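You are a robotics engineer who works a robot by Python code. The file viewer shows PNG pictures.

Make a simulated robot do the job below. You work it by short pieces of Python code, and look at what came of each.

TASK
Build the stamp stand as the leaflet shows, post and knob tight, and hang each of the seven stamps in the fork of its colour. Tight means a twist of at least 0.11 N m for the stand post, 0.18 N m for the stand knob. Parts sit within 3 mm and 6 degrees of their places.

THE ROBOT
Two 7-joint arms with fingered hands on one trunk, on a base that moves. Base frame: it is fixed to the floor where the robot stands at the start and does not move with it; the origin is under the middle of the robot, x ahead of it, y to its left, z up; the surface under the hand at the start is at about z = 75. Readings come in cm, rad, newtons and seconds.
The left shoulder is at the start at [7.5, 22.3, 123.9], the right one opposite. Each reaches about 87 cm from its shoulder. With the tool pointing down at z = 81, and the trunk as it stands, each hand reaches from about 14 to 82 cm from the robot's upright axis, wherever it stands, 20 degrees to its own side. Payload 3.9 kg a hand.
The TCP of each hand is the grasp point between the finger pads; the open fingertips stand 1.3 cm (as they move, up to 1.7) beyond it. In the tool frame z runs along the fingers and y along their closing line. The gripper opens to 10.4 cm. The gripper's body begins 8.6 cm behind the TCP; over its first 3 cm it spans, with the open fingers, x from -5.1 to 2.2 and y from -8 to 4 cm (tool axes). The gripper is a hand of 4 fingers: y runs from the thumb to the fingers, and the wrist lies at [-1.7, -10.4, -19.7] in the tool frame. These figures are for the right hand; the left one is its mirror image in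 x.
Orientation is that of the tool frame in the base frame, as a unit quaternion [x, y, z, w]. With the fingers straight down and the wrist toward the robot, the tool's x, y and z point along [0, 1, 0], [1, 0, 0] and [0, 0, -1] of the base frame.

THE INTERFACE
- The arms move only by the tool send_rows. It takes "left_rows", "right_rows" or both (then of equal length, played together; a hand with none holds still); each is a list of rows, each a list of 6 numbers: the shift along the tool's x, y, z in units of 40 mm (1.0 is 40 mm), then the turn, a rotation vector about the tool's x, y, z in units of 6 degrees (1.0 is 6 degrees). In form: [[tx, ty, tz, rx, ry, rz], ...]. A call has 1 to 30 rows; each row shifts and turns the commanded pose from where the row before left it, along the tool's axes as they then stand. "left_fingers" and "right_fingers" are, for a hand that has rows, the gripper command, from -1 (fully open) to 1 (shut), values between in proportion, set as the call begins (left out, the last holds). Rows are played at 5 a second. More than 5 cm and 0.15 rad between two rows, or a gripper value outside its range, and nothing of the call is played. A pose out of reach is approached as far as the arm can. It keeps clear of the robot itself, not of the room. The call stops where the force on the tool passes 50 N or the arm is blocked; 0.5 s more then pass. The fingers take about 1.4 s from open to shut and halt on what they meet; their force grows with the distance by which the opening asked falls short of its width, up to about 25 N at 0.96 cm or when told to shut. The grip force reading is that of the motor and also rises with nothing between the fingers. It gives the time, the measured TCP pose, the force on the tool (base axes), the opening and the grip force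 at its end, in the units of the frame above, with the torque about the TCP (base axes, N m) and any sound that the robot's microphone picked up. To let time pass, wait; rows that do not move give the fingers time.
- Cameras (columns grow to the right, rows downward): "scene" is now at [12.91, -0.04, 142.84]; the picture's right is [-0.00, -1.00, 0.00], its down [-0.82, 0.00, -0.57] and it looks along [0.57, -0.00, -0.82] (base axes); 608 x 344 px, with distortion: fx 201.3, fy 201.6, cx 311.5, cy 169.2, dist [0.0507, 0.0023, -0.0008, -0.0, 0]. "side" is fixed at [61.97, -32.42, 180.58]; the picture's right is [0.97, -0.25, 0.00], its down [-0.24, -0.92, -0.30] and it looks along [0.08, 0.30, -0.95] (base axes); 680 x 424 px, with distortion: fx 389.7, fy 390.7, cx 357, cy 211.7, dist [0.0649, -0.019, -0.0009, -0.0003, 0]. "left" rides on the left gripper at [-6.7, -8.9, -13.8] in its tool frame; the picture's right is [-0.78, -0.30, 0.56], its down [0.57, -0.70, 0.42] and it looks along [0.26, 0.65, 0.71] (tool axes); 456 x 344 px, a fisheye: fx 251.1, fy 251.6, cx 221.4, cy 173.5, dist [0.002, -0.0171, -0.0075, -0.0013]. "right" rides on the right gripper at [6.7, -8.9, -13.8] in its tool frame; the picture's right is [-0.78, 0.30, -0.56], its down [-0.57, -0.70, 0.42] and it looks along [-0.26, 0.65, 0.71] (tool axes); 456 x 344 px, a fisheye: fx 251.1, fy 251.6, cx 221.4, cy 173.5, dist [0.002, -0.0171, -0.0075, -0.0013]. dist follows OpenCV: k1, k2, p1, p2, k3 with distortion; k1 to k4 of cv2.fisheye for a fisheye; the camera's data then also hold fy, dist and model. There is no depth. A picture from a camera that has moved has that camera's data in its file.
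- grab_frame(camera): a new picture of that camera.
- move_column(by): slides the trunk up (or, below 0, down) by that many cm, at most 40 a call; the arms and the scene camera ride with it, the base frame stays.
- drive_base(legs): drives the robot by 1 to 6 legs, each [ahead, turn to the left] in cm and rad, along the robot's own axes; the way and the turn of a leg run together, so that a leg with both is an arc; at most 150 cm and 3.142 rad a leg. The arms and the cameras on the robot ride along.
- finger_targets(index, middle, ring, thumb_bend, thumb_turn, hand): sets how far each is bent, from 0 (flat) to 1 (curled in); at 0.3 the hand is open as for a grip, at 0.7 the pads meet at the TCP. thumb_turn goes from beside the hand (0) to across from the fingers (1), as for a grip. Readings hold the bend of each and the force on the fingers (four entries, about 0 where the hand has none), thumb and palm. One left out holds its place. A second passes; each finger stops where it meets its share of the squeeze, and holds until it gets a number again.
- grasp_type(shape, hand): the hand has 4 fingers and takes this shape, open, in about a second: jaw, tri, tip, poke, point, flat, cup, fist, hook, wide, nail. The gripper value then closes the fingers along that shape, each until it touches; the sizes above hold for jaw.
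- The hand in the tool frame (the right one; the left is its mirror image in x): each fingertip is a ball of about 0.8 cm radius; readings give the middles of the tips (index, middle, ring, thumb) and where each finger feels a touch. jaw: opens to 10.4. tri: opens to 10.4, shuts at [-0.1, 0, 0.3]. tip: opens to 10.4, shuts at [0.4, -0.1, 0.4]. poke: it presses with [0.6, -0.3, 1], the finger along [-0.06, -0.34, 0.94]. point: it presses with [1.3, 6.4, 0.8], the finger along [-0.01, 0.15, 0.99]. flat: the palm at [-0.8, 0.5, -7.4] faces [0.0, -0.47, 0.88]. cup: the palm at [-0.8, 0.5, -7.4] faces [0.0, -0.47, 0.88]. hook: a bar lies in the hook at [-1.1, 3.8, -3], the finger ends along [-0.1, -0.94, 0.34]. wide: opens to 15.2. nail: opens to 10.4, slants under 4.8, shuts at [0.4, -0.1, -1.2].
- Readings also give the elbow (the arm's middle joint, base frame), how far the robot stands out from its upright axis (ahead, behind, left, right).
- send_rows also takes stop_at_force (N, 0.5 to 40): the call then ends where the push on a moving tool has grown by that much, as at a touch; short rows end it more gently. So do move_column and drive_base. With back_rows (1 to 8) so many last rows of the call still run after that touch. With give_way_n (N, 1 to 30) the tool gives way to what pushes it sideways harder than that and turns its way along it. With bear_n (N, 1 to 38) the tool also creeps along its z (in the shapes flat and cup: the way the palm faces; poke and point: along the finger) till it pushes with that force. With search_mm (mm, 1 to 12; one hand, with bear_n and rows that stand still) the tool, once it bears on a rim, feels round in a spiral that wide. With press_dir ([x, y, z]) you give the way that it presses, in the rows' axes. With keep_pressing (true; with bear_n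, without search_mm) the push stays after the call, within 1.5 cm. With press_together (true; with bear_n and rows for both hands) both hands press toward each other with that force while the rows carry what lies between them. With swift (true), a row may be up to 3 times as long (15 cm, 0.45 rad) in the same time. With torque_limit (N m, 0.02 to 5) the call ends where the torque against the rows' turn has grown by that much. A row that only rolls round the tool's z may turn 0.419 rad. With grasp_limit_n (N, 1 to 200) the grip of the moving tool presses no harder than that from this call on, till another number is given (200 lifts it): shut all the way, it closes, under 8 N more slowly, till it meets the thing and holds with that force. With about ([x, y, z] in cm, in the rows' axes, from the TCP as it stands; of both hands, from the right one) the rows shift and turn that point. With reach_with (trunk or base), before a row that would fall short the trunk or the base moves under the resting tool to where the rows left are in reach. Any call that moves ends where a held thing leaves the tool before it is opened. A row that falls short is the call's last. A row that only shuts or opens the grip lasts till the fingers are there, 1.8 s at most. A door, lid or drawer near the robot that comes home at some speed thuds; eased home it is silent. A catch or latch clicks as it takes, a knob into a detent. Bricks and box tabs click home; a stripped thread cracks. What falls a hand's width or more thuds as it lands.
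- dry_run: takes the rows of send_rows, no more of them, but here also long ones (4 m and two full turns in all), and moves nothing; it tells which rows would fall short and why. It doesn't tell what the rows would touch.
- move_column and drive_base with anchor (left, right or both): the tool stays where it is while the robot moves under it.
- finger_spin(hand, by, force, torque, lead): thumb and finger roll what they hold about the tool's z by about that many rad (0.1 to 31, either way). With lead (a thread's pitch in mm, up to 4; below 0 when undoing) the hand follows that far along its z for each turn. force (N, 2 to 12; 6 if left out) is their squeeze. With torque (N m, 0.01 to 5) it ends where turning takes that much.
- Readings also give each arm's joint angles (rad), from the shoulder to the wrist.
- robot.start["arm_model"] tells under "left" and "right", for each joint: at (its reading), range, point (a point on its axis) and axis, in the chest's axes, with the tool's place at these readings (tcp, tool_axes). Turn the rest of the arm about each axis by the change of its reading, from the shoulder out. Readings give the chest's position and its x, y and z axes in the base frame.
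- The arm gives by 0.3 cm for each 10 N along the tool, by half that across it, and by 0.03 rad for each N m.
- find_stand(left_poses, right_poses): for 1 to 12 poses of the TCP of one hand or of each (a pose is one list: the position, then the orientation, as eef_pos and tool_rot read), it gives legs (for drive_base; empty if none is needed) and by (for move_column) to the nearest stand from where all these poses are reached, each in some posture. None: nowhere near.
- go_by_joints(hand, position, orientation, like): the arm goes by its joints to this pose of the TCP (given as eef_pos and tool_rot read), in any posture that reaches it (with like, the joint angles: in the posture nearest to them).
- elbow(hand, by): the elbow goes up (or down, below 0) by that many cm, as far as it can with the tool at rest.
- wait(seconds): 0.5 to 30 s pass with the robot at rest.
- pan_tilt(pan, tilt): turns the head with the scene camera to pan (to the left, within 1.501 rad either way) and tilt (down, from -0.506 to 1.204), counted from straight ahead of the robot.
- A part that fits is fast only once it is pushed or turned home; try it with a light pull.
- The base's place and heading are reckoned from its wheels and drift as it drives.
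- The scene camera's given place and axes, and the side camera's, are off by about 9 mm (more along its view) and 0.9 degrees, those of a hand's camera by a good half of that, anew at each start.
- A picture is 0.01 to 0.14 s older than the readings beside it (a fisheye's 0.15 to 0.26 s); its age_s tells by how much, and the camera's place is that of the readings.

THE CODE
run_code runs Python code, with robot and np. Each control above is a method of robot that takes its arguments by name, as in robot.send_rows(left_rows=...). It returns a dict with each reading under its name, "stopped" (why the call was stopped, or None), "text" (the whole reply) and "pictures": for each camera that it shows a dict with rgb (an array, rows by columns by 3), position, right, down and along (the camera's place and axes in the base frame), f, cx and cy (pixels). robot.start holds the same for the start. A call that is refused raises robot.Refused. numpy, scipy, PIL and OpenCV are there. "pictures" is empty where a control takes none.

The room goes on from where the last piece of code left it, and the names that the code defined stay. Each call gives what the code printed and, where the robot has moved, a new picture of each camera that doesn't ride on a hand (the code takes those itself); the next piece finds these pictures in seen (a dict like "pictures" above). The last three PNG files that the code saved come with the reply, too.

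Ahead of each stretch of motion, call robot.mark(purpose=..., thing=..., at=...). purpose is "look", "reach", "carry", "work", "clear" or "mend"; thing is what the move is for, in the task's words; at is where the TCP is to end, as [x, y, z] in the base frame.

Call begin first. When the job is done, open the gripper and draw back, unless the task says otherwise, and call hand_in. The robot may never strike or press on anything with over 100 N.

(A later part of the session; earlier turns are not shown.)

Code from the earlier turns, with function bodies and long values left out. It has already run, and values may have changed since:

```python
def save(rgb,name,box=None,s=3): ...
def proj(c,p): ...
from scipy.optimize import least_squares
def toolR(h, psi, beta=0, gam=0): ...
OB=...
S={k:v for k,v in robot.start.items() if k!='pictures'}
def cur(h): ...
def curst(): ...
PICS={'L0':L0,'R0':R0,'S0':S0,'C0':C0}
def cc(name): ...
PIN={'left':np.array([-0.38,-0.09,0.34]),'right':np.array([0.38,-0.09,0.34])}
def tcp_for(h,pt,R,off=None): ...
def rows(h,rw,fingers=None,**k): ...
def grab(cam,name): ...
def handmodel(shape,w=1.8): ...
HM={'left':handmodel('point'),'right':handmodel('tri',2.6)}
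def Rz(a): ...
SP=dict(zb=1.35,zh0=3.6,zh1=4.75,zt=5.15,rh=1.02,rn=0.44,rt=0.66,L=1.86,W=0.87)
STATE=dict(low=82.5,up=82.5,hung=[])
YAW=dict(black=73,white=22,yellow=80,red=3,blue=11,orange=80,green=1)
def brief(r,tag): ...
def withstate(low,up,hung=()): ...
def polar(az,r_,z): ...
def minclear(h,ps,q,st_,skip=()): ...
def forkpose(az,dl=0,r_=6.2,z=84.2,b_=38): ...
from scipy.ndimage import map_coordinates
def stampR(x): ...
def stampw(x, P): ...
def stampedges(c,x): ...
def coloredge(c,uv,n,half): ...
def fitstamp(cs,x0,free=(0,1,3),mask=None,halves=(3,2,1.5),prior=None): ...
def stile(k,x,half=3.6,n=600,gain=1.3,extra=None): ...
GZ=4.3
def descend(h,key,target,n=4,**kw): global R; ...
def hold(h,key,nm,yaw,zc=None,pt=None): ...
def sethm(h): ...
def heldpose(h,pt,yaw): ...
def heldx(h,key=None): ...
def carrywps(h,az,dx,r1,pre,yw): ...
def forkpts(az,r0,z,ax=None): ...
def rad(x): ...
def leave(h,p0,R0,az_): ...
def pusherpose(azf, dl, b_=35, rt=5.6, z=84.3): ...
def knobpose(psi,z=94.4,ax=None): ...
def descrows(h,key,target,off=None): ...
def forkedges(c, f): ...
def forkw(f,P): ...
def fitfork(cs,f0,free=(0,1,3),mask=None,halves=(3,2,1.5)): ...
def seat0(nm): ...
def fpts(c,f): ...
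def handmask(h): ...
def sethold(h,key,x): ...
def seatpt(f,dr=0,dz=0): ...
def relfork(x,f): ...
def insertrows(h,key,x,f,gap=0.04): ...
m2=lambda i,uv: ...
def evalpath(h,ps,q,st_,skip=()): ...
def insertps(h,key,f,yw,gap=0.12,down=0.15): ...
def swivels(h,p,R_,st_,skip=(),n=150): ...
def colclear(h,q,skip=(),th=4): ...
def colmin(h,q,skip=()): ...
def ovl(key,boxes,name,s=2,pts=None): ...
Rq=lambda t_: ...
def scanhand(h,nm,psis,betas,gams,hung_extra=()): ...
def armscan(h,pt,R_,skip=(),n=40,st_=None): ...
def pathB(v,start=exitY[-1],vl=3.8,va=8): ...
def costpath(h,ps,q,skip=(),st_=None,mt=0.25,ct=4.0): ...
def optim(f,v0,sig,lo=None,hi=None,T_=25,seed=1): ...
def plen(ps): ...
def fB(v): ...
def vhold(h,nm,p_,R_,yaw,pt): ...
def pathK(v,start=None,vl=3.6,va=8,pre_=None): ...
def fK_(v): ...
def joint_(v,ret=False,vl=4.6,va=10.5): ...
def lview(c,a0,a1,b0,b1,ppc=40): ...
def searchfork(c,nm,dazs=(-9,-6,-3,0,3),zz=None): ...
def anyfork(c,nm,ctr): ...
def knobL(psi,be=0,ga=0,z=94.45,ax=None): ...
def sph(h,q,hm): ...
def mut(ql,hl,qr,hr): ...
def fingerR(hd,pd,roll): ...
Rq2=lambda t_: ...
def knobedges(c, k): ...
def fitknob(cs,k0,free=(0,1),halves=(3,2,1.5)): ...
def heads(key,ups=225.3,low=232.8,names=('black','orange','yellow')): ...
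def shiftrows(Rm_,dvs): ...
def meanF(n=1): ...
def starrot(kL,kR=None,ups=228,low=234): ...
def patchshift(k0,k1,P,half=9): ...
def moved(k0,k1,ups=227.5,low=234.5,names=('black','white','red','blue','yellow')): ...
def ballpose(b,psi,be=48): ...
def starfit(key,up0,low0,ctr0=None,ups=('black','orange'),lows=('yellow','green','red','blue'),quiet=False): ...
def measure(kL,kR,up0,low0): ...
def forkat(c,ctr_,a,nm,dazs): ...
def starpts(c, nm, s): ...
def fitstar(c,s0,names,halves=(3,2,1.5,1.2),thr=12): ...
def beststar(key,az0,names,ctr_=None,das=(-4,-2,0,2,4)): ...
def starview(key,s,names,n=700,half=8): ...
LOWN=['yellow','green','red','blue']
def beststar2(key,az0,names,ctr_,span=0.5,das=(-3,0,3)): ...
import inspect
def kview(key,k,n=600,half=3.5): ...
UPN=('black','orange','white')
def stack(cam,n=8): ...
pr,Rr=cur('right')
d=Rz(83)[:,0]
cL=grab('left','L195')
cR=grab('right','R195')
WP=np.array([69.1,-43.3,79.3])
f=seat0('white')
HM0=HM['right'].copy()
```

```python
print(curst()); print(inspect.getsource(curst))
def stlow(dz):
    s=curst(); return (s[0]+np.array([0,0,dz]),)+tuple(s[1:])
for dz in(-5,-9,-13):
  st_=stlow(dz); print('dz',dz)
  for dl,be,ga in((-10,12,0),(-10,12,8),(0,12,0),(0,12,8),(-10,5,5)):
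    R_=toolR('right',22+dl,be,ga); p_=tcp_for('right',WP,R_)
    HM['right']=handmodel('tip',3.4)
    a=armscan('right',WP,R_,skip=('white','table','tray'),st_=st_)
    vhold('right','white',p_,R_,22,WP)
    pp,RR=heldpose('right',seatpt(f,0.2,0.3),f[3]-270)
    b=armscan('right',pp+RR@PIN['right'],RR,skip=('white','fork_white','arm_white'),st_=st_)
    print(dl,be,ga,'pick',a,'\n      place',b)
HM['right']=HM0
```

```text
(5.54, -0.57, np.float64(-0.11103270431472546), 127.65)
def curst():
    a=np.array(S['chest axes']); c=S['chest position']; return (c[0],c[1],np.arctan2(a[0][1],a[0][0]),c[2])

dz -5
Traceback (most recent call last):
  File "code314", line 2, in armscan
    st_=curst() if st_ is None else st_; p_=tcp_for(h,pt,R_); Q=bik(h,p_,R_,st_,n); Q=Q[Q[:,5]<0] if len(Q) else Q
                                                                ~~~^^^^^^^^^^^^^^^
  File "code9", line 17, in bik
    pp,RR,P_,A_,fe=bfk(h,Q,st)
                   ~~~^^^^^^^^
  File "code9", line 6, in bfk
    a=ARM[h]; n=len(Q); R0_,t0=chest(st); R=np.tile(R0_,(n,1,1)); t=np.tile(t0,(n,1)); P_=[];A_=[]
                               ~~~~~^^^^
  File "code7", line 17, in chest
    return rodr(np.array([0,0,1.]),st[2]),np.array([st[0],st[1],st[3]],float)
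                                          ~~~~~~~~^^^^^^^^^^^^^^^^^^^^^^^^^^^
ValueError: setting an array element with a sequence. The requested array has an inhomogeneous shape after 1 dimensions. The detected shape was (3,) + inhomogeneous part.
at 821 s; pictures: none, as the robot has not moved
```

```python
def stlow(dz):
    s=curst(); return (s[0],s[1],s[2],s[3]+dz)
for dz in(-5,-9,-13):
  st_=stlow(dz); print('dz',dz)
  for dl,be,ga in((-10,12,0),(-10,12,8),(0,12,0),(0,12,8),(-10,5,5)):
    R_=toolR('right',22+dl,be,ga); p_=tcp_for('right',WP,R_)
    HM['right']=handmodel('tip',3.4)
    a=armscan('right',WP,R_,skip=('white','table','tray'),st_=st_)
    vhold('right','white',p_,R_,22,WP)
    pp,RR=heldpose('right',seatpt(f,0.2,0.3),f[3]-270)
    b=armscan('right',pp+RR@PIN['right'],RR,skip=('white','fork_white','arm_white'),st_=st_)
    print(dl,be,ga,'pick',a,'\n      place',b)
HM['right']=HM0
cS=grab('side','S195'); save(cS['rgb'],'a.png',box=(340,330,480,424),s=8)
```

```text
dz -5
-10 12 0 pick (2.8, 'fork_white/hand0', 0.55, array([ 37., -29., 111.]), array([ 1.1 ,  0.15,  1.5 ,  0.64, -0.34, -1.17, -1.07])) 
      place (2.1, 'top/hand20', 0.44, array([ 23., -48., 112.]), array([ 0.57,  1.02, -0.38,  1.47,  1.78, -1.57, -0.96]))
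-10 12 8 pick (1.7, 'fork_white/hand0', 1.04, array([ 25., -42., 105.]), array([ 0.52,  0.74, -0.38,  1.07,  1.34, -0.77, -0.41])) 
      place (2.1, 'top/hand20', 0.21, array([ 26., -49., 126.]), array([ 1.29,  1.34, -1.57,  1.35,  2.65, -1.17, -1.39]))
0 12 0 pick (4.1, 'fork_white/hand0', 0.68, array([ 31., -41., 110.]), array([ 0.79,  0.72, -0.58,  0.71,  1.58, -0.96, -0.7 ])) 
      place (2.1, 'top/hand20', 0.53, array([ 27., -48., 124.]), array([ 1.16,  1.26, -1.3 ,  1.35,  2.34, -1.34, -1.31]))
0 12 8 pick (3.6, 'fork_white/hand0', 0.82, array([ 28., -43., 109.]), array([ 0.7 ,  0.81, -0.62,  0.86,  1.76, -0.81, -0.75])) 
      place (2.1, 'top/hand20', 0.44, array([ 26., -48., 122.]), array([ 1.06,  1.24, -1.19,  1.27,  2.42, -1.38, -1.38]))
-10 5 5 pick (0.3, 'fork_white/hand0', 0.59, array([ 31., -45., 120.]), array([ 1.17,  1.05, -1.74,  1.14,  2.27, -0.24, -0.44])) 
      place (2.1, 'top/hand20', 0.59, array([ 20., -49., 112.]), array([ 0.47,  1.09, -0.33,  1.57,  1.85, -1.42, -1.05]))
dz -9
-10 12 0 pick (2.8, 'fork_white/hand0', 0.42, array([ 31., -45., 117.]), array([ 1.23,  1.05, -1.7 ,  1.03,  2.44, -0.5 , -0.53])) 
      place (2.1, 'top/hand20', 0.36, array([ 25., -49., 125.]), array([ 1.4 ,  1.38, -1.58,  1.46,  2.5 , -1.2 , -1.21]))
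-10 12 8 pick (1.7, 'fork_white/hand0', 0.86, array([ 26., -48., 113.]), array([ 0.89,  1.13, -1.22,  1.21,  2.  , -0.43, -0.36])) 
      place (2.1, 'top/hand20', 0.49, array([ 23., -50., 119.]), array([ 0.94,  1.36, -0.99,  1.44,  2.37, -1.3 , -1.16]))
0 12 0 pick (4.1, 'fork_white/hand0', 0.87, array([ 29., -42., 105.]), array([ 0.72,  0.75, -0.42,  0.91,  1.41, -1.05, -0.57])) 
      place (2.1, 'top/hand20', 0.56, array([ 26., -49., 119.]), array([ 1.05,  1.28, -1.05,  1.41,  2.24, -1.45, -1.2 ]))
0 12 8 pick (3.6, 'fork_white/hand0', 0.75, array([ 28., -46., 111.]), array([ 0.86,  1.02, -1.03,  1.01,  2.12, -0.68, -0.71])) 
      place (2.1, 'top/hand20', 0.27, array([ 27., -48., 123.]), array([ 1.31,  1.31, -1.48,  1.3 ,  2.6 , -1.37, -1.42]))
-10 5 5 pick (0.3, 'fork_white/hand0', 1.17, array([ 27., -48., 115.]), array([ 0.98,  1.16, -1.39,  1.31,  1.69, -0.36, -0.04])) 
      place (2.1, 'top/hand20', 0.68, array([ 21., -51., 117.]), array([ 0.75,  1.38, -0.73,  1.6 ,  2.18, -1.25, -1.1 ]))
dz -13
-10 12 0 pick (2.8, 'fork_white/hand0', 1.17, array([ 26., -47., 106.]), array([ 0.75,  1.03, -0.78,  1.21,  1.57, -0.82, -0.16])) 
      place (2.1, 'top/hand20', 0.28, array([ 24., -48., 105.]), array([ 0.62,  1.02, -0.23,  1.53,  1.79, -1.73, -0.84]))
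-10 12 8 pick (1.7, 'fork_white/hand0', 0.45, array([ 40., -24., 108.]), array([ 1.34,  0.05,  1.83,  1.01, -0.51, -1.31, -1.27])) 
      place (2.1, 'top/hand20', 0.59, array([ 22., -51., 113.]), array([ 0.83,  1.34, -0.72,  1.48,  2.27, -1.41, -1.04]))
0 12 0 pick (4.1, 'fork_white/hand0', 1.01, array([ 28., -45., 105.]), array([ 0.8 ,  0.95, -0.72,  1.04,  1.68, -0.96, -0.47])) 
      place (2.1, 'top/hand20', 0.39, array([ 25., -49., 112.]), array([ 0.88,  1.22, -0.68,  1.44,  2.08, -1.62, -1.07]))
0 12 8 pick (3.6, 'fork_white/hand0', 1.12, array([ 25., -46., 104.]), array([ 0.66,  0.97, -0.59,  1.15,  1.69, -0.86, -0.5 ])) 
      place (2.1, 'top/hand20', 0.31, array([ 25., -48., 108.]), array([ 0.73,  1.11, -0.41,  1.39,  2.04, -1.7 , -1.07]))
-10 5 5 pick (0.3, 'fork_white/hand0', 1.11, array([ 26., -49., 113.]), array([ 1.05,  1.24, -1.43,  1.4 ,  1.69, -0.39,  0.02])) 
      place (2.1, 'top/hand20', 0.6, array([ 20., -51., 116.]), array([ 0.85,  1.44, -0.79,  1.61,  2.26, -1.27, -1.08]))
at 821 s; pictures: a.png
```

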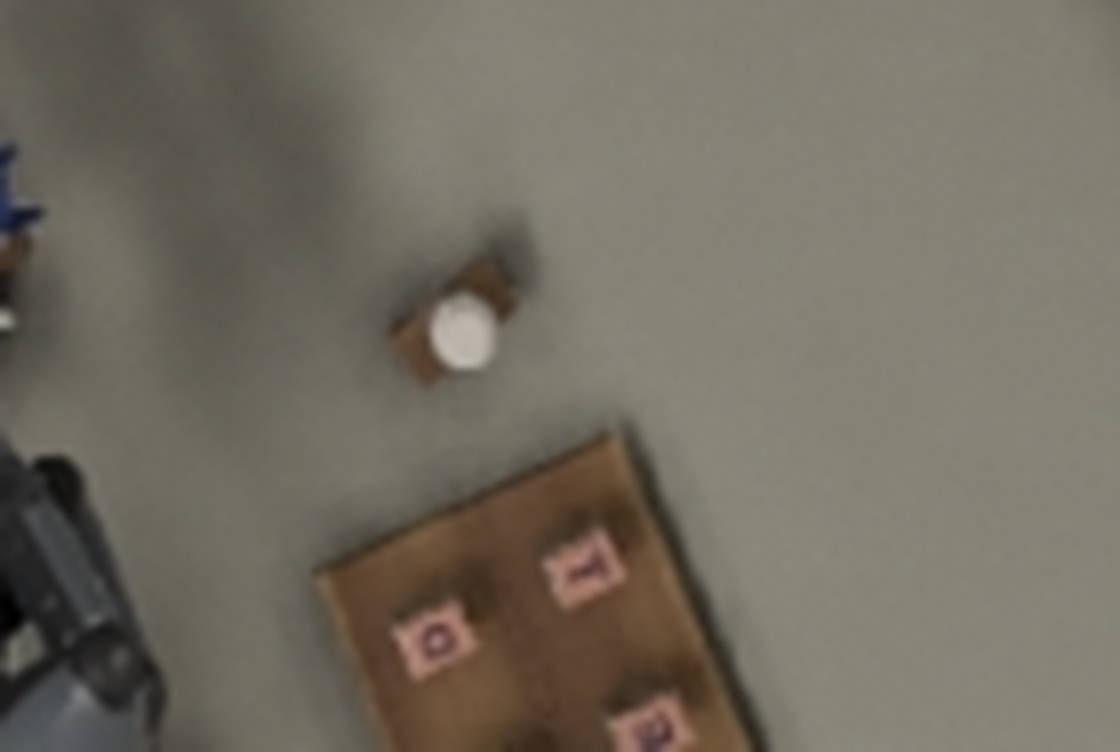

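```python
pr,Rr=cur('right'); d=Rz(-80)[:,0]
robot.mark(purpose='clear',thing='upper star',at=[float(x) for x in pr+d*1.4])
r=rows('right',shiftrows(Rr,[d*0.25,d*0.45,d*0.7]))
print(S['left_wrist_torque'],S['left_ft_force'])
cR=grab('right','R196'); cL=grab('left','L196')
print(robot.dry_run(left_rows=[[0,0,0,0,0,0.5]]*5)['text'])
```

```text
t 822.6 stopped None
right [ 54.87 -41.3   91.8 ] psi -0.0 z [ 0.001  0.88  -0.474] F [-0.4, 0.0, -0.4] T [0.02, -0.06, -0.02] w 0.04 gf 6.9 ff [0.0, 0.0, 0.1, 0.0, 0.0, 0.0]
   q [ 0.159  1.04  -0.234  1.283  2.311 -1.035 -0.309] elb [14.15, -48.54, 113.1] (2.3, 'fork_white', 'hand17') chest z 127.66
   left_touch : [[-0.48, 1.14, 0.28], [0.76, 1.22, 0.23], None, [0.12, -1.52, 0.17]]
   right joints allow a turn about the tool's z of : [2.618, -0.698]
   tips [[0.67, -0.26, 0.31], [-1.16, -0.22, -5.68], [-2.96, -0.41, -6.41], [-0.26, -0.17, 0.11]]
[-0.04, 0.0, 0.13] [-2.1, 2.0, 2.4]
every row is in reach
left fingertips at the last pose, as now bent (base frame): [[50.0, -38.6, 94.1], [51.9, -38.9, 94.1], [54.1, -37.2, 100.9], [51.6, -35.2, 94.2]]
at 823 s; pictures: scene, side
```

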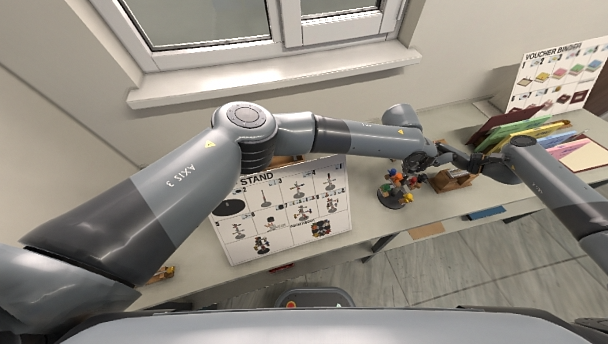

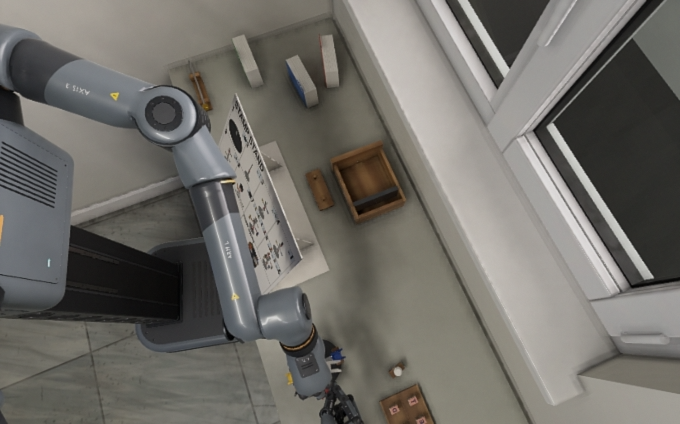

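```python
robot.mark(purpose='work',thing='stand knob and post (prove tight)',at=[51.04,-37.04,94.6])
r=rows('left',[[0]*6]*2+[[0,0,0,0,0,0.25]]*4+[[0]*6]*2,bear_n=12,keep_pressing=True,about=[0.1,-0.1,0],torque_limit=0.2)
cR=grab('right','R197'); cL=grab('left','L197')
moved('R196','R197',ups=232,names=('black','orange','white','red','blue','green'))
for key in ('L196','L197','R196','R197'):
    ctr=(51.15,-37.0) if key[0]=='L' else (50.95,-36.55)
    u=beststar2(key,230.5,UPN if key[0]=='R' else ('black','orange'),ctr,span=0.25); l=beststar2(key,232.5,LOWN,ctr,span=0.25)
    print(key,'up',u[0][0].round(2),round(u[0][1],1),u[1],'low',l[0][0].round(2),round(l[0][1],1),l[1])
save(cR['rgb'],'b.png',s=2)
```

```text
t 824.5 stopped None
left [ 51.1  -36.92  94.5 ] psi -90.7 z [ 0.012 -0.01  -1.   ] F [-1.0, 5.1, 10.5] T [-0.03, 0.03, 0.16] w 1.92 gf 25.1 ff [13.5, 16.5, 0.0, 0.1, 26.2, 0.0]
   q [ 1.466 -0.058 -1.503  1.051  1.548 -0.663 -0.117] elb [41.61, 5.69, 123.09] (0.9, 'top', 'hand18') chest z 127.61
   left_mean force : [-1.85, 4.64, 12.23]
   left_still pressing with : 12
   left_touch : [[-0.52, 1.17, 0.34], [0.78, 1.22, 0.3], None, [-0.09, -1.5, 0.19]]
   right_mean force : [-0.1, 0.36, 0.43]
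   left joints allow a turn about the tool's z of : [0.175, 0.0]
   tips [[-0.79, 1.65, 0.31], [1.1, 1.55, 0.31], [2.98, -0.37, -6.48], [-0.14, -2.04, 0.15]]
   black shift [-0.053  0.109] radial -0.05  turn -1.4 deg
   orange shift [ 0.237 -0.02 ] radial -0.11  turn -2.8 deg
   white shift [-0.386 -0.259] radial -0.35  turn -4.0 deg
   red shift [-0.085 -0.034] radial 0.02  turn -1.0 deg
   blue shift [ 0.037 -0.133] radial 0.01  turn -1.5 deg
   green shift [0.096 0.053] radial 0.04  turn -1.1 deg
L196 up [ 51.23 -37.   230.6 ] 49 [230.6 230.7 230.3 230.3 230.5 230.5] low [ 51.17 -36.98 233.65] 105 [233.7 233.7 231.5 233.8 233.9 234. ]
L197 up [ 51.21 -36.89 228.42] 56 [228.4 228.4 228.3 227.8 228.3 228.3] low [ 51.3  -36.86 231.25] 106 [231.3 232.  232.2 232.8 232.1 230.7]
R196 up [ 51.03 -36.71 230.37] 68 [230.4 230.4 230.8 229.5 230.9 231.4] low [ 51.13 -36.56 230.9 ] 75 [230.9 230.9 233.2 230.5 232.6 230.7]
R197 up [ 51.07 -36.5  229.27] 70 [229.3 229.2 229.3 229.2 228.5 229.7] low [ 51.04 -36.59 231.23] 81 [231.2 231.6 231.5 231.8 231.8 231.9]
at 825 s; pictures: scene, side, b.png
```

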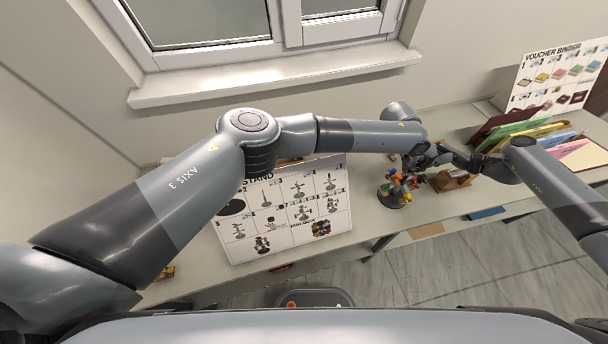

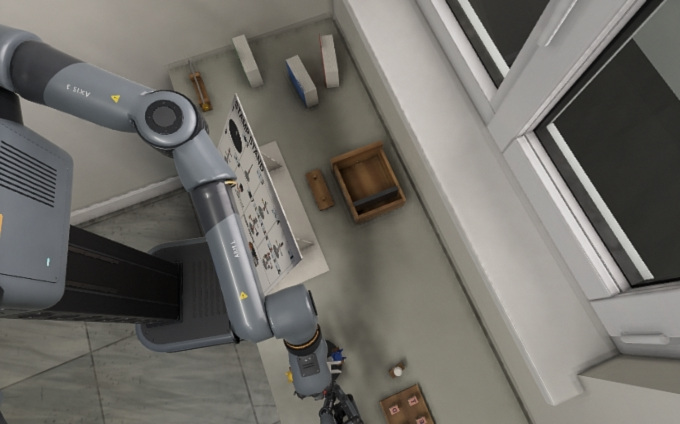

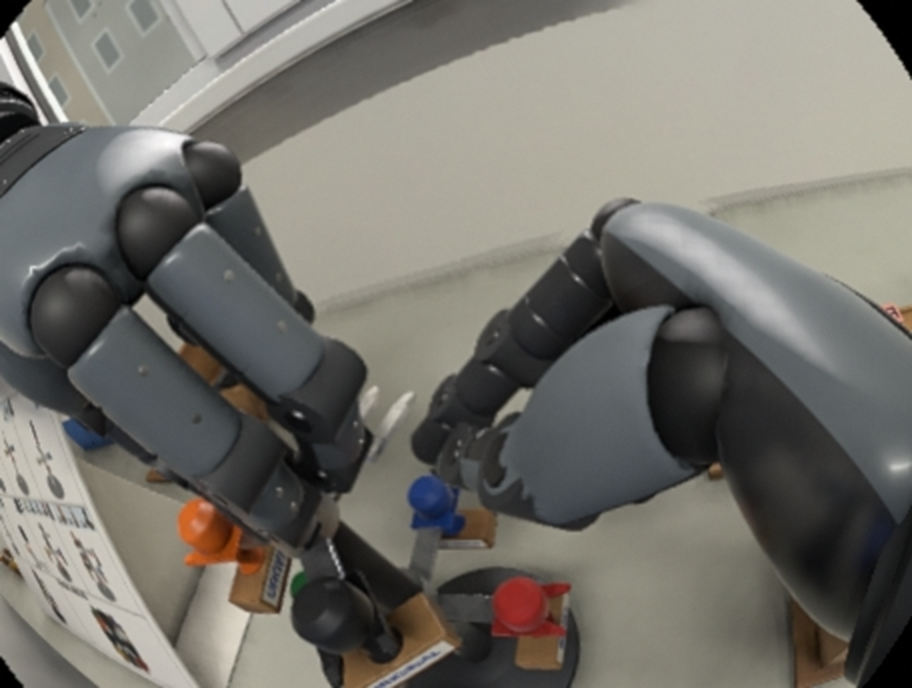

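```python
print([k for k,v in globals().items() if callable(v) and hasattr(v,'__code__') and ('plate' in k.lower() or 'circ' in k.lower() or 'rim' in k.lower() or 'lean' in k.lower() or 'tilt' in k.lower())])
print(OB['plate'],OB['post'],OB['top'])
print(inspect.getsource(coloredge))
save(cc('L197')['rgb'],'a.png',box=(200,150,370,320),s=6); save(cc('R197')['rgb'],'b.png',box=(80,220,310,344),s=5)
```

```text
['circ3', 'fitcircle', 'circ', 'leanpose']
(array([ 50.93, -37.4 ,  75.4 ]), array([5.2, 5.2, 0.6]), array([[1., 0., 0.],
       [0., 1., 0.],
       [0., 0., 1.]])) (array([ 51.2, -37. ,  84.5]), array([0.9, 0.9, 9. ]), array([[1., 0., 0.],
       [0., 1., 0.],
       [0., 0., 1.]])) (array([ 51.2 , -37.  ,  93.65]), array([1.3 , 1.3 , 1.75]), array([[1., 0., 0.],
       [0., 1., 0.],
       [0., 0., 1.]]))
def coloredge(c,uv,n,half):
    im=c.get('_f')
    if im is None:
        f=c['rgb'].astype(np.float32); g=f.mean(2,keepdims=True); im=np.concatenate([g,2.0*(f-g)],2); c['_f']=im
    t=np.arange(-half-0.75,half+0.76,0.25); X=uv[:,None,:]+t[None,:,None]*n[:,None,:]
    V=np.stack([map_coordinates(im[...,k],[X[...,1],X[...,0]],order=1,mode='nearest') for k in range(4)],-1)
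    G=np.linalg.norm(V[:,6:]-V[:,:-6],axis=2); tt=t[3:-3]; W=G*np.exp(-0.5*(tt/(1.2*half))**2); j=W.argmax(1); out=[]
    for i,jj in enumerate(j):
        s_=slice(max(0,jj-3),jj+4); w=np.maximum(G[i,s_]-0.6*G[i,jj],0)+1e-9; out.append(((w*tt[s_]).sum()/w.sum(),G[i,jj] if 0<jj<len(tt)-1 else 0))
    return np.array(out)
at 825 s; pictures: a.png, b.png
```

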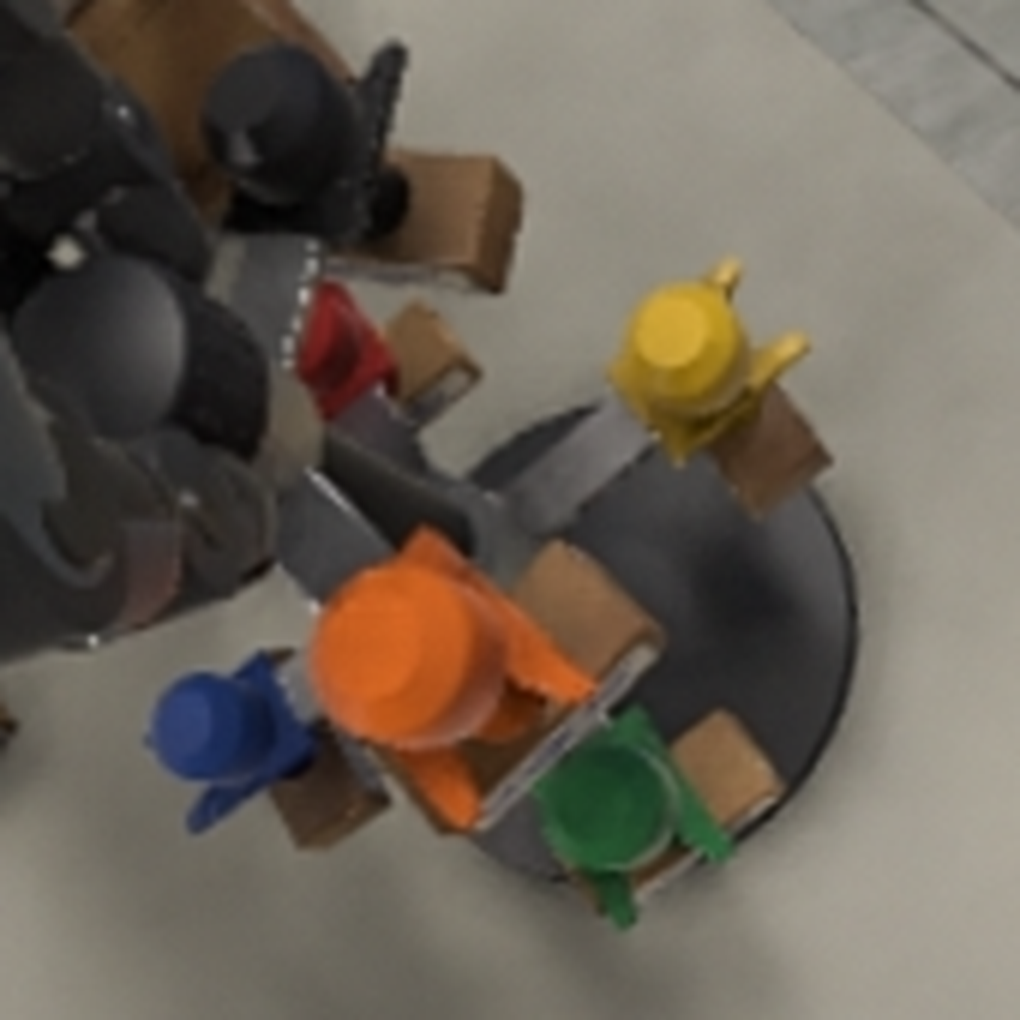

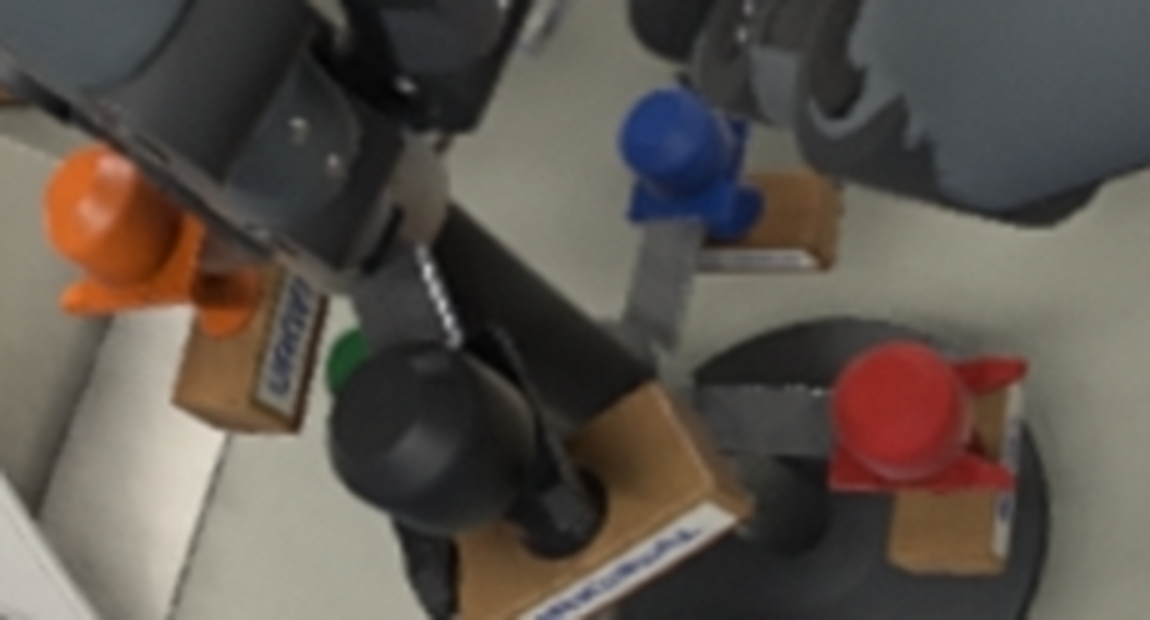

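```python
def fitplate(key,c0,R0=5.2,z=75.5,freeR=False):
    c=cc(key); x=np.array([c0[0],c0[1],R0]); A=np.radians(np.arange(0,360,3)); U=np.stack([np.cos(A),np.sin(A),0*A],1); Tn=np.stack([-np.sin(A),np.cos(A),0*A],1)
    g=c['rgb'].astype(float).mean(2)
    for half in(4,3,2):
        P=np.r_[x[:2],z]+x[2]*U; uv=proj(c,P); d_=proj(c,P+0.01*Tn)-uv; n=np.stack([d_[:,1],-d_[:,0]],1); n/=np.linalg.norm(n,axis=1)[:,None]
        o=proj(c,np.r_[x[:2],z]+(x[2]+0.7)*U); i_=proj(c,np.r_[x[:2],z]+(x[2]-0.6)*U)
        rgb=c['rgb'].astype(float); co=np.stack([map_coordinates(rgb[...,k],[o[:,1],o[:,0]],order=1) for k in range(3)],1); ci=np.stack([map_coordinates(rgb[...,k],[i_[:,1],i_[:,0]],order=1) for k in range(3)],1)
        E=coloredge(c,uv,n,half); ok=(E[:,1]>25)&(co.mean(1)>110)&(np.ptp(co,axis=1)<25)&(ci.mean(1)<95)&(ci.mean(1)>10)&(np.ptp(ci,axis=1)<15)
        q=(uv+n*E[:,:1])[ok]
        def fn(y): return np.sum((proj(c,np.r_[y[:2],z]+(y[2] if freeR else R0)*U[ok])-q)*n[ok],1)
        s_=least_squares(fn,x,loss='soft_l1',f_scale=0.4); x=s_.x
    return x.round(2),int(ok.sum()),round(float(np.median(np.abs(s_.fun))),2)
for key in('L189','L190','L191','L192','L193','L194','L195','L196','L197','R189','R190','R191','R192','R193','R194','R195','R196','R197'):
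    c0=(51.1,-37.0) if key[0]=='L' else (51.0,-36.5)
    print(key,fitplate(key,c0,freeR=True),fitplate(key,c0,R0=5.15),PICS[key]['tools']['left'][0])
```

```text
L189 (array([ 51.05, -37.01,   5.66]), 43, 0.16) (array([ 50.59, -36.7 ,   5.15]), 26, 0.15) [ 50.67 -37.32  94.37]
L190 (array([ 51.12, -36.92,   5.67]), 43, 0.16) (array([ 50.37, -37.19,   5.15]), 28, 0.71) [ 50.97 -37.09  94.65]
L191 (array([ 51.04, -36.86,   5.58]), 38, 0.07) (array([ 50.45, -37.03,   5.15]), 39, 0.74) [ 51.12 -37.02  94.71]
L192 (array([ 50.95, -36.89,   5.5 ]), 37, 0.17) (array([ 50.76, -36.55,   5.15]), 27, 0.22) [ 51.13 -37.01  94.69]
L193 (array([ 51.1 , -37.06,   5.69]), 40, 0.07) (array([ 50.61, -36.75,   5.15]), 27, 0.17) [ 51.01 -37.08  94.61]
L194 (array([ 51.17, -36.97,   5.69]), 39, 0.08) (array([ 50.68, -36.65,   5.15]), 27, 0.18) [ 51.   -37.07  94.59]
L195 (array([ 51.18, -37.02,   5.71]), 32, 0.07) (array([ 50.65, -36.72,   5.15]), 27, 0.15) [ 51.04 -37.04  94.64]
L196 (array([ 51.2 , -36.92,   5.69]), 32, 0.08) (array([ 50.52, -37.28,   5.15]), 21, 0.78) [ 51.02 -37.03  94.64]
L197 (array([ 51.22, -36.86,   5.7 ]), 36, 0.09) (array([ 50.53, -37.34,   5.15]), 25, 0.71) [ 51.1  -36.92  94.5 ]
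R189 (array([ 50.81, -36.76,   5.78]), 18, 0.06) (array([ 51.42, -36.57,   5.15]), 12, 0.04) [ 50.67 -37.32  94.37]
Traceback (most recent call last):
  File "code405", line 15, in <module>
    print(key,fitplate(key,c0,freeR=True),fitplate(key,c0,R0=5.15),PICS[key]['tools']['left'][0])
              ~~~~~~~~^^^^^^^^^^^^^^^^^^^
  File "code405", line 11, in fitplate
    s_=least_squares(fn,x,loss='soft_l1',f_scale=0.4); x=s_.x
  File "code405", line 10, in fn
    def fn(y): return np.sum((proj(c,np.r_[y[:2],z]+(y[2] if freeR else R0)*U[ok])-q)*n[ok],1)
                              ~~~~^^^^^^^^^^^^^^^^^^^^^^^^^^^^^^^^^^^^^^^^^^^^^^^^
  File "code2", line 24, in proj
    return o if len(o)>1 else o[0]
                              ~^^^
IndexError: index 0 is out of bounds for axis 0 with size 0
at 825 s; pictures: none, as the robot has not moved
```

```python
pm,Rm=cur('left'); d=np.array([-0.37,0.93,0])
robot.mark(purpose='work',thing='stand knob and post (prove tight)',at=[51.05,-36.8,94.5])
r=rows('left',shiftrows(Rm,[d*0.06]*2)+[[0]*6]*2,bear_n=12,keep_pressing=True)
F=np.array(r['left_mean force']); 
cR=grab('right','R198'); cL=grab('left','L198')
moved('R197','R198',ups=229,low=231.5,names=('black','orange','white','red','blue'))
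```

```text
t 825.6 stopped None
left [ 51.07 -36.89  94.5 ] psi -90.7 z [ 0.012 -0.012 -1.   ] F [-1.1, 2.7, 11.3] T [-0.04, 0.0, 0.14] w 1.93 gf 25.0 ff [13.6, 18.5, 0.0, 0.0, 25.6, 0.1]
   q [ 1.466 -0.051 -1.504  1.061  1.543 -0.661 -0.11 ] elb [41.65, 5.67, 122.97] (0.9, 'top', 'hand14') chest z 127.6
   left_mean force : [0.5, 2.36, 11.98]
   left_still pressing with : 12
   left_touch : [[-0.55, 1.18, 0.27], [0.74, 1.2, 0.29], None, [0.04, -1.49, 0.24]]
   right_mean force : [0.17, 0.21, -0.09]
   left joints allow a turn about the tool's z of : [0.175, 0.0]
   tips [[-0.79, 1.65, 0.31], [1.1, 1.55, 0.31], [2.98, -0.37, -6.48], [-0.05, -1.95, 0.21]]
   black shift [-0.036  0.11 ] radial -0.06  turn -1.3 deg
   orange shift [0.03  0.097] radial 0.08  turn -0.8 deg
   white shift [-0.111  0.085] radial -0.13  turn 0.8 deg
   red shift [-0.037  0.023] radial -0.03  turn -0.4 deg
   blue shift [-0.002  0.025] radial 0.00  turn 0.3 deg
at 826 s; pictures: scene, side
```

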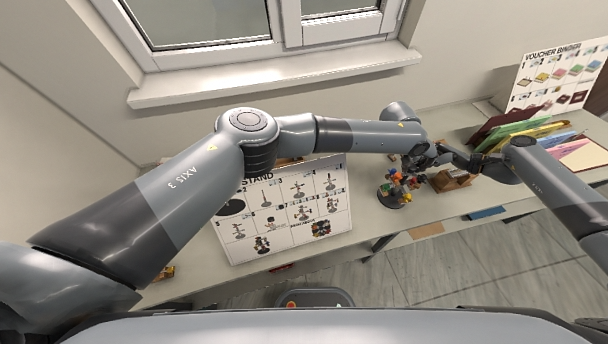

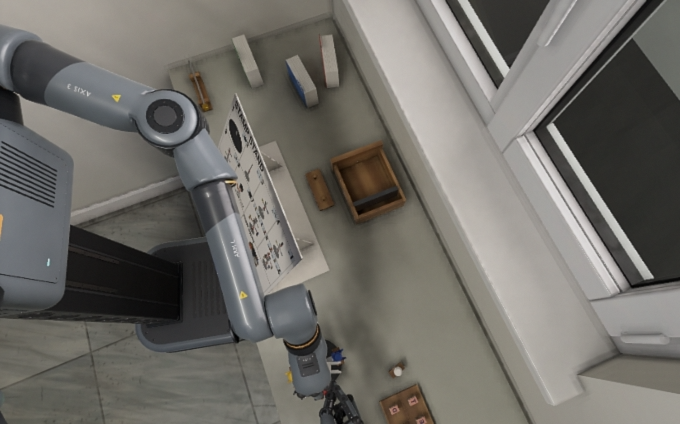

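```python
pm,Rm=cur('left'); d=np.array([0.2,0.98,0])
rw=shiftrows(Rm,[d*0.04]*2)+[[0]*6]*4
for r_ in rw: pass
rw=[list(r_[:3])+[0,0,0.25] for r_ in rw]+[[0]*6]*2
r=rows('left',rw,bear_n=12,keep_pressing=True,about=[0.1,-0.1,0],torque_limit=0.14)
cR=grab('right','R199'); cL=grab('left','L199')
moved('R198','R199',ups=229,low=231.5,names=('black','orange','white','red','blue'))
for key in ('L198','L199','R198','R199'):
    ctr=(51.15,-36.85) if key[0]=='L' else (51.0,-36.5)
    u=beststar2(key,227.5,UPN if key[0]=='R' else ('black','orange'),ctr,span=0.25); l=beststar2(key,230.5,LOWN,ctr,span=0.25)
    print(key,'up',u[0][0].round(2),round(u[0][1],1),u[1],'low',l[0][0].round(2),round(l[0][1],1),l[1])
save(cR['rgb'],'b.png',s=2)
```

```text
t 828.4 stopped None
left [ 51.06 -36.85  94.52] psi -99.4 z [ 0.015 -0.011 -1.   ] F [1.0, 2.0, 12.5] T [-0.07, -0.02, 0.24] w 1.92 gf 25.1 ff [12.6, 19.8, 0.0, 0.0, 25.6, 0.0]
   q [ 1.436 -0.106 -1.403  0.937  1.665 -0.768 -0.438] elb [40.71, 4.77, 122.42] (0.7, 'top', 'hand14') chest z 127.56
   left_mean force : [0.26, 1.74, 11.98]
   left_still pressing with : 12
   left_touch : [[-0.5, 1.2, 0.35], [0.8, 1.18, 0.34], None, [0.04, -1.59, 0.23]]
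   right_mean force : [0.1, 0.06, 0.12]
   left joints allow a turn about the tool's z of : [0.175, -0.175]
   tips [[-0.81, 1.57, 0.41], [1.1, 1.55, 0.31], [2.98, -0.37, -6.48], [-0.12, -2.01, 0.19]]
   black shift [-0.311  0.266] radial 0.00  turn -5.3 deg
   orange shift [-0.679 -0.056] radial 0.17  turn 8.6 deg
   white shift [-0.046 -0.384] radial 0.03  turn -5.0 deg
   red shift [-0.23   0.079] radial -0.10  turn -2.4 deg
   blue shift [-0.012 -0.047] radial -0.02  turn -0.5 deg
L198 up [ 51.24 -36.9  227.71] 50 [227.7 228.7 227.5 227.6 227.8 227.6] low [ 51.23 -36.86 231.96] 103 [232.  232.  229.9 231.9 231.3 232.1]
L199 up [ 51.23 -36.97 223.49] 42 [223.5 223.5 223.2 223.4 223.2 227.2] low [ 51.23 -37.04 230.65] 110 [230.7 229.9 230.  230.2 230.1 229.9]
R198 up [ 51.07 -36.47 228.55] 66 [228.6 228.6 227.2 226.3 226.3 229.3] low [ 51.01 -36.68 232.02] 86 [232.  232.  232.  232.  231.4 232.1]
R199 up [ 51.06 -36.63 223.35] 57 [223.4 224.7 227.7 226.1 225.3 226.2] low [ 51.05 -36.63 229.97] 80 [230.  230.1 229.7 230.1 228.  228. ]
at 828 s; pictures: scene, side, b.png
```

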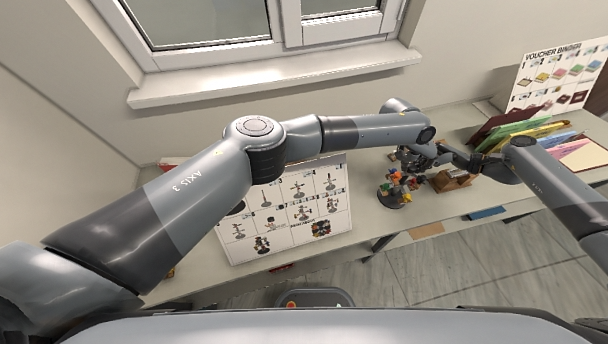

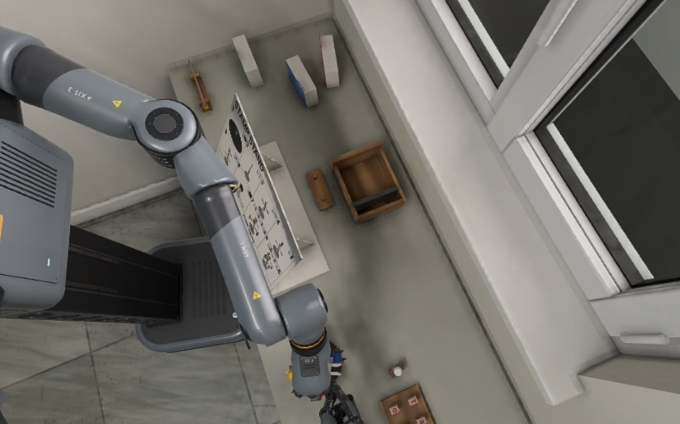

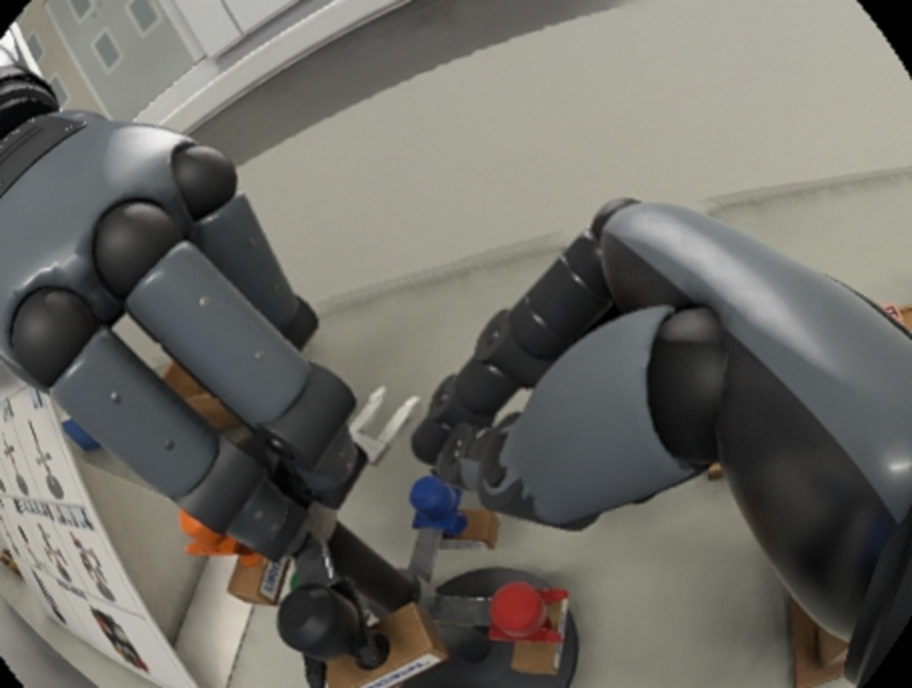

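```python
pr,Rr=cur('right'); d=Rz(77)[:,0]
robot.mark(purpose='mend',thing='upper star (turn back to the leaflet angle, knob held)',at=[float(x) for x in pr+d*1.2])
r=rows('right',shiftrows(Rr,[d*0.3]+[d*0.1]*9)+[[0]*6]*2,stop_at_force=8.0)
print(S['left_wrist_torque'],S['left_ft_force'],S['left_finger forces'],S['left_eef_pos'])
def both(n,u0,l0):
    grab('right','R%d'%n); grab('left','L%d'%n)
    for key in ('L%d'%n,'R%d'%n):
        ctr=(51.2,-36.9) if key[0]=='L' else (51.0,-36.55)
        u=beststar2(key,u0,UPN if key[0]=='R' else ('black','orange'),ctr,span=0.25); l=beststar2(key,l0,LOWN,ctr,span=0.25)
        print(key,'up',u[0][0].round(2),round(u[0][1],1),u[1],'low',l[0][0].round(2),round(l[0][1],1),l[1])
both(200,226,230.5)
moved('L199','L200',ups=223.5,low=230,names=('black','orange','yellow','blue','green'))
save(cc('R200')['rgb'],'b.png',s=2); save(cc('L200')['rgb'],'a.png',s=2)
```

```text
t 831.0 stopped None
right [ 55.05 -40.29  91.61] psi -0.1 z [ 0.001  0.879 -0.476] F [0.1, -6.9, -1.7] T [0.02, -0.02, 0.0] w 0.04 gf 6.8 ff [12.3, 0.0, 0.0, 0.0, 0.0, 0.0]
   q [ 0.148  1.038 -0.241  1.319  2.299 -0.998 -0.291] elb [13.86, -48.61, 112.79] (1.3, 'fork_white', 'hand17') chest z 127.49
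   left_mean force : [-0.26, 4.94, 12.95]
   left_still pressing with : 12
   left_touch : [[-0.51, 1.26, 0.25], [0.78, 1.18, 0.2], None, [0.0, -1.51, 0.18]]
   right_mean force : [-0.01, -6.1, -1.21]
   right_touch : [[0.78, -0.2, 0.6], None, None, None]
   right joints allow a turn about the tool's z of : [2.618, -0.698]
   tips [[0.67, -0.26, 0.31], [-1.16, -0.22, -5.68], [-2.96, -0.41, -6.41], [-0.26, -0.17, 0.11]]
[-0.08, -0.02, 0.27] [-0.5, 5.3, 13.4] [11.5, 19.0, 0.0, 0.0, 27.1, 0.0] [51.05, -36.84, 94.51]
L200 up [ 51.24 -36.94 224.42] 51 [224.4 224.5 224.5 224.6 224.6 224.6] low [ 51.38 -37.01 228.46] 104 [228.5 230.5 230.5 230.3 230.4 230.3]
R200 up [ 50.99 -36.67 224.32] 55 [224.3 224.2 224.2 225.6 225.4 223.2] low [ 50.99 -36.71 230.63] 73 [230.6 230.4 230.7 230.4 230.4 227.9]
   black shift [ 0.082 -0.053] radial -0.02  turn 1.2 deg
   orange shift [-0.004  0.033] radial 0.03  turn -0.1 deg
   yellow shift [ 0.017 -0.039] radial -0.01  turn 0.4 deg
   blue shift [0.014 0.047] radial 0.02  turn 0.5 deg
   green shift [-0.048 -0.017] radial -0.01  turn 0.5 deg
at 831 s; pictures: scene, side, b.png, a.png
```

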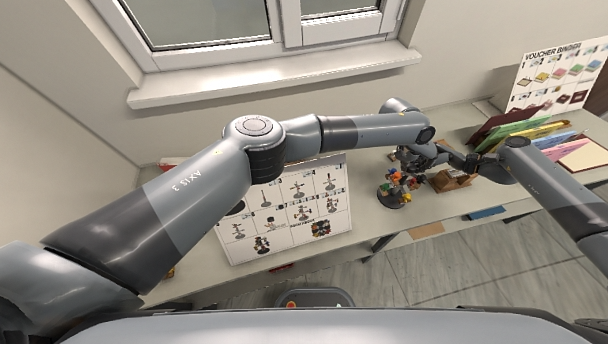

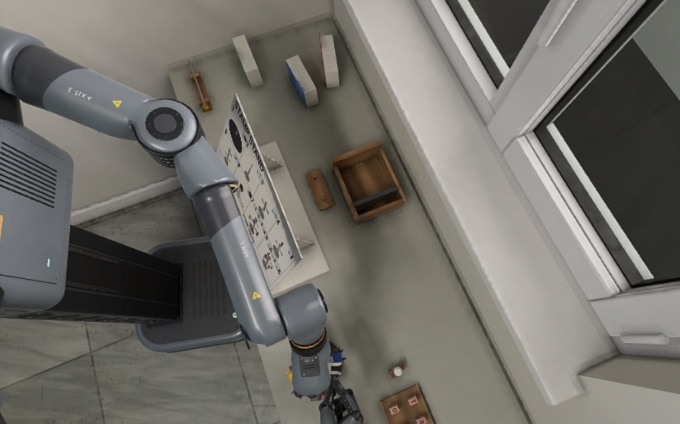

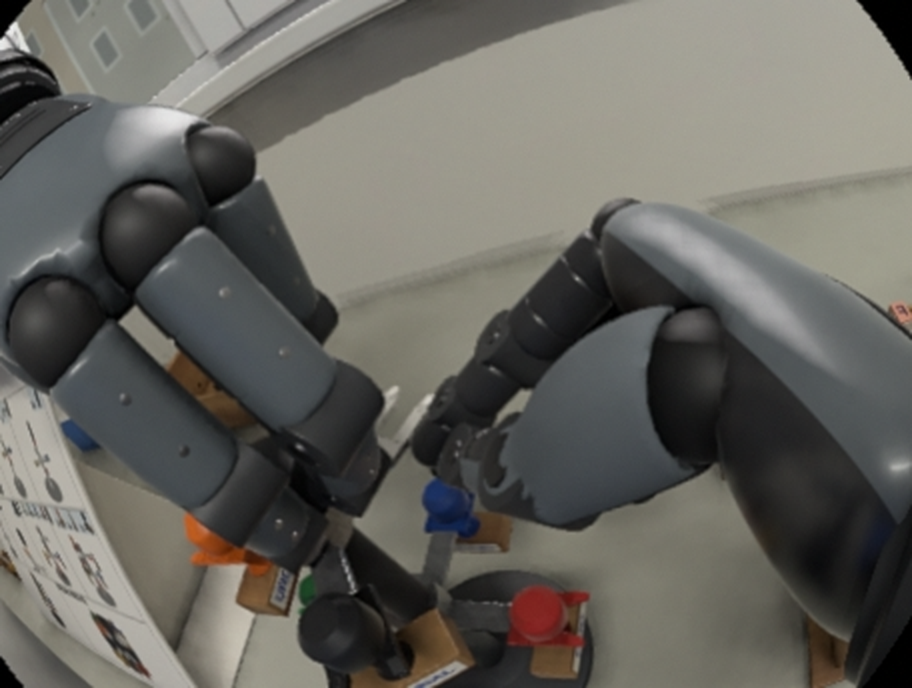

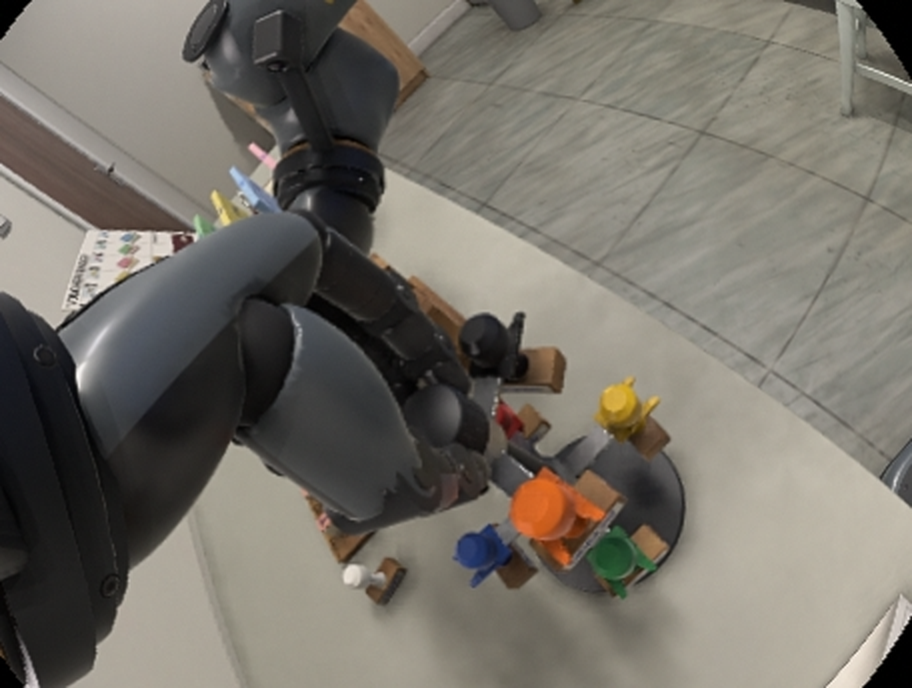

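```python
pr,Rr=cur('right'); d=Rz(78)[:,0]
r=rows('right',shiftrows(Rr,[d*0.06]*11)+[[0]*6]*2,stop_at_force=2.7)
print(S['left_wrist_torque'],S['left_ft_force'],S['left_finger forces'],S['left_eef_pos'])
both(201,227,231)
moved('L200','L201',ups=224.5,low=230.4,names=('black','orange','yellow','blue','green'))
save(cc('R201')['rgb'],'b.png',s=2)
```

```text
t 832.9 stopped stopped in row 7 (right hand): the force on the tool changed by as much as was asked; the commanded pose now lies on the row's line, as far along as the tool got
right [ 55.16 -40.23  91.74] psi -0.0 z [-0.     0.877 -0.48 ] F [-1.4, -3.1, -0.9] T [0.05, -0.04, 0.0] w 0.04 gf 6.7 ff [0.0, 0.1, 0.0, 0.0, 0.0, 0.0]
   q [ 0.148  1.038 -0.239  1.325  2.295 -0.995 -0.286] elb [13.86, -48.61, 112.79] (1.2, 'fork_white', 'hand17') chest z 127.49
   left_still pressing with : 12
   left_touch : [[-0.5, 1.21, 0.23], [0.81, 1.27, 0.33], None, [-0.05, -1.47, 0.2]]
   right joints allow a turn about the tool's z of : [2.618, -0.698]
   stopped in row 7 (right hand) : the force on the tool changed by as much as was asked; the commanded pose now lies on the row's line, as far along as the tool got
   tips [[0.67, -0.26, 0.31], [-1.16, -0.22, -5.68], [-2.96, -0.41, -6.41], [-0.13, -0.25, 0.08]]
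[-0.09, -0.02, 0.24] [0.6, 3.0, 11.8] [11.8, 19.6, 0.0, 0.1, 26.3, 0.0] [51.03, -36.85, 94.52]
L201 up [ 51.25 -37.3  223.32] 44 [223.3 226.9 226.5 229.  226.4 227.3] low [ 51.38 -37.01 229.46] 102 [229.5 229.9 231.4 231.6 231.8 229.4]
R201 up [ 50.96 -36.45 226.68] 51 [226.7 225.5 226.4 227.4 227.5 225.1] low [ 51.04 -36.74 231.28] 67 [231.3 231.  232.9 228.5 228.8 231. ]
   black shift [ 0.133 -0.135] radial -0.00  turn 2.5 deg
   orange shift [-0.054 -0.052] radial -0.04  turn 0.8 deg
   yellow shift [ 0.02  -0.125] radial -0.01  turn 1.3 deg
   blue shift [-0.015  0.09 ] radial -0.01  turn 1.0 deg
   green shift [-0.09   0.015] radial 0.02  turn 0.9 deg
at 833 s; pictures: scene, side, b.png
```

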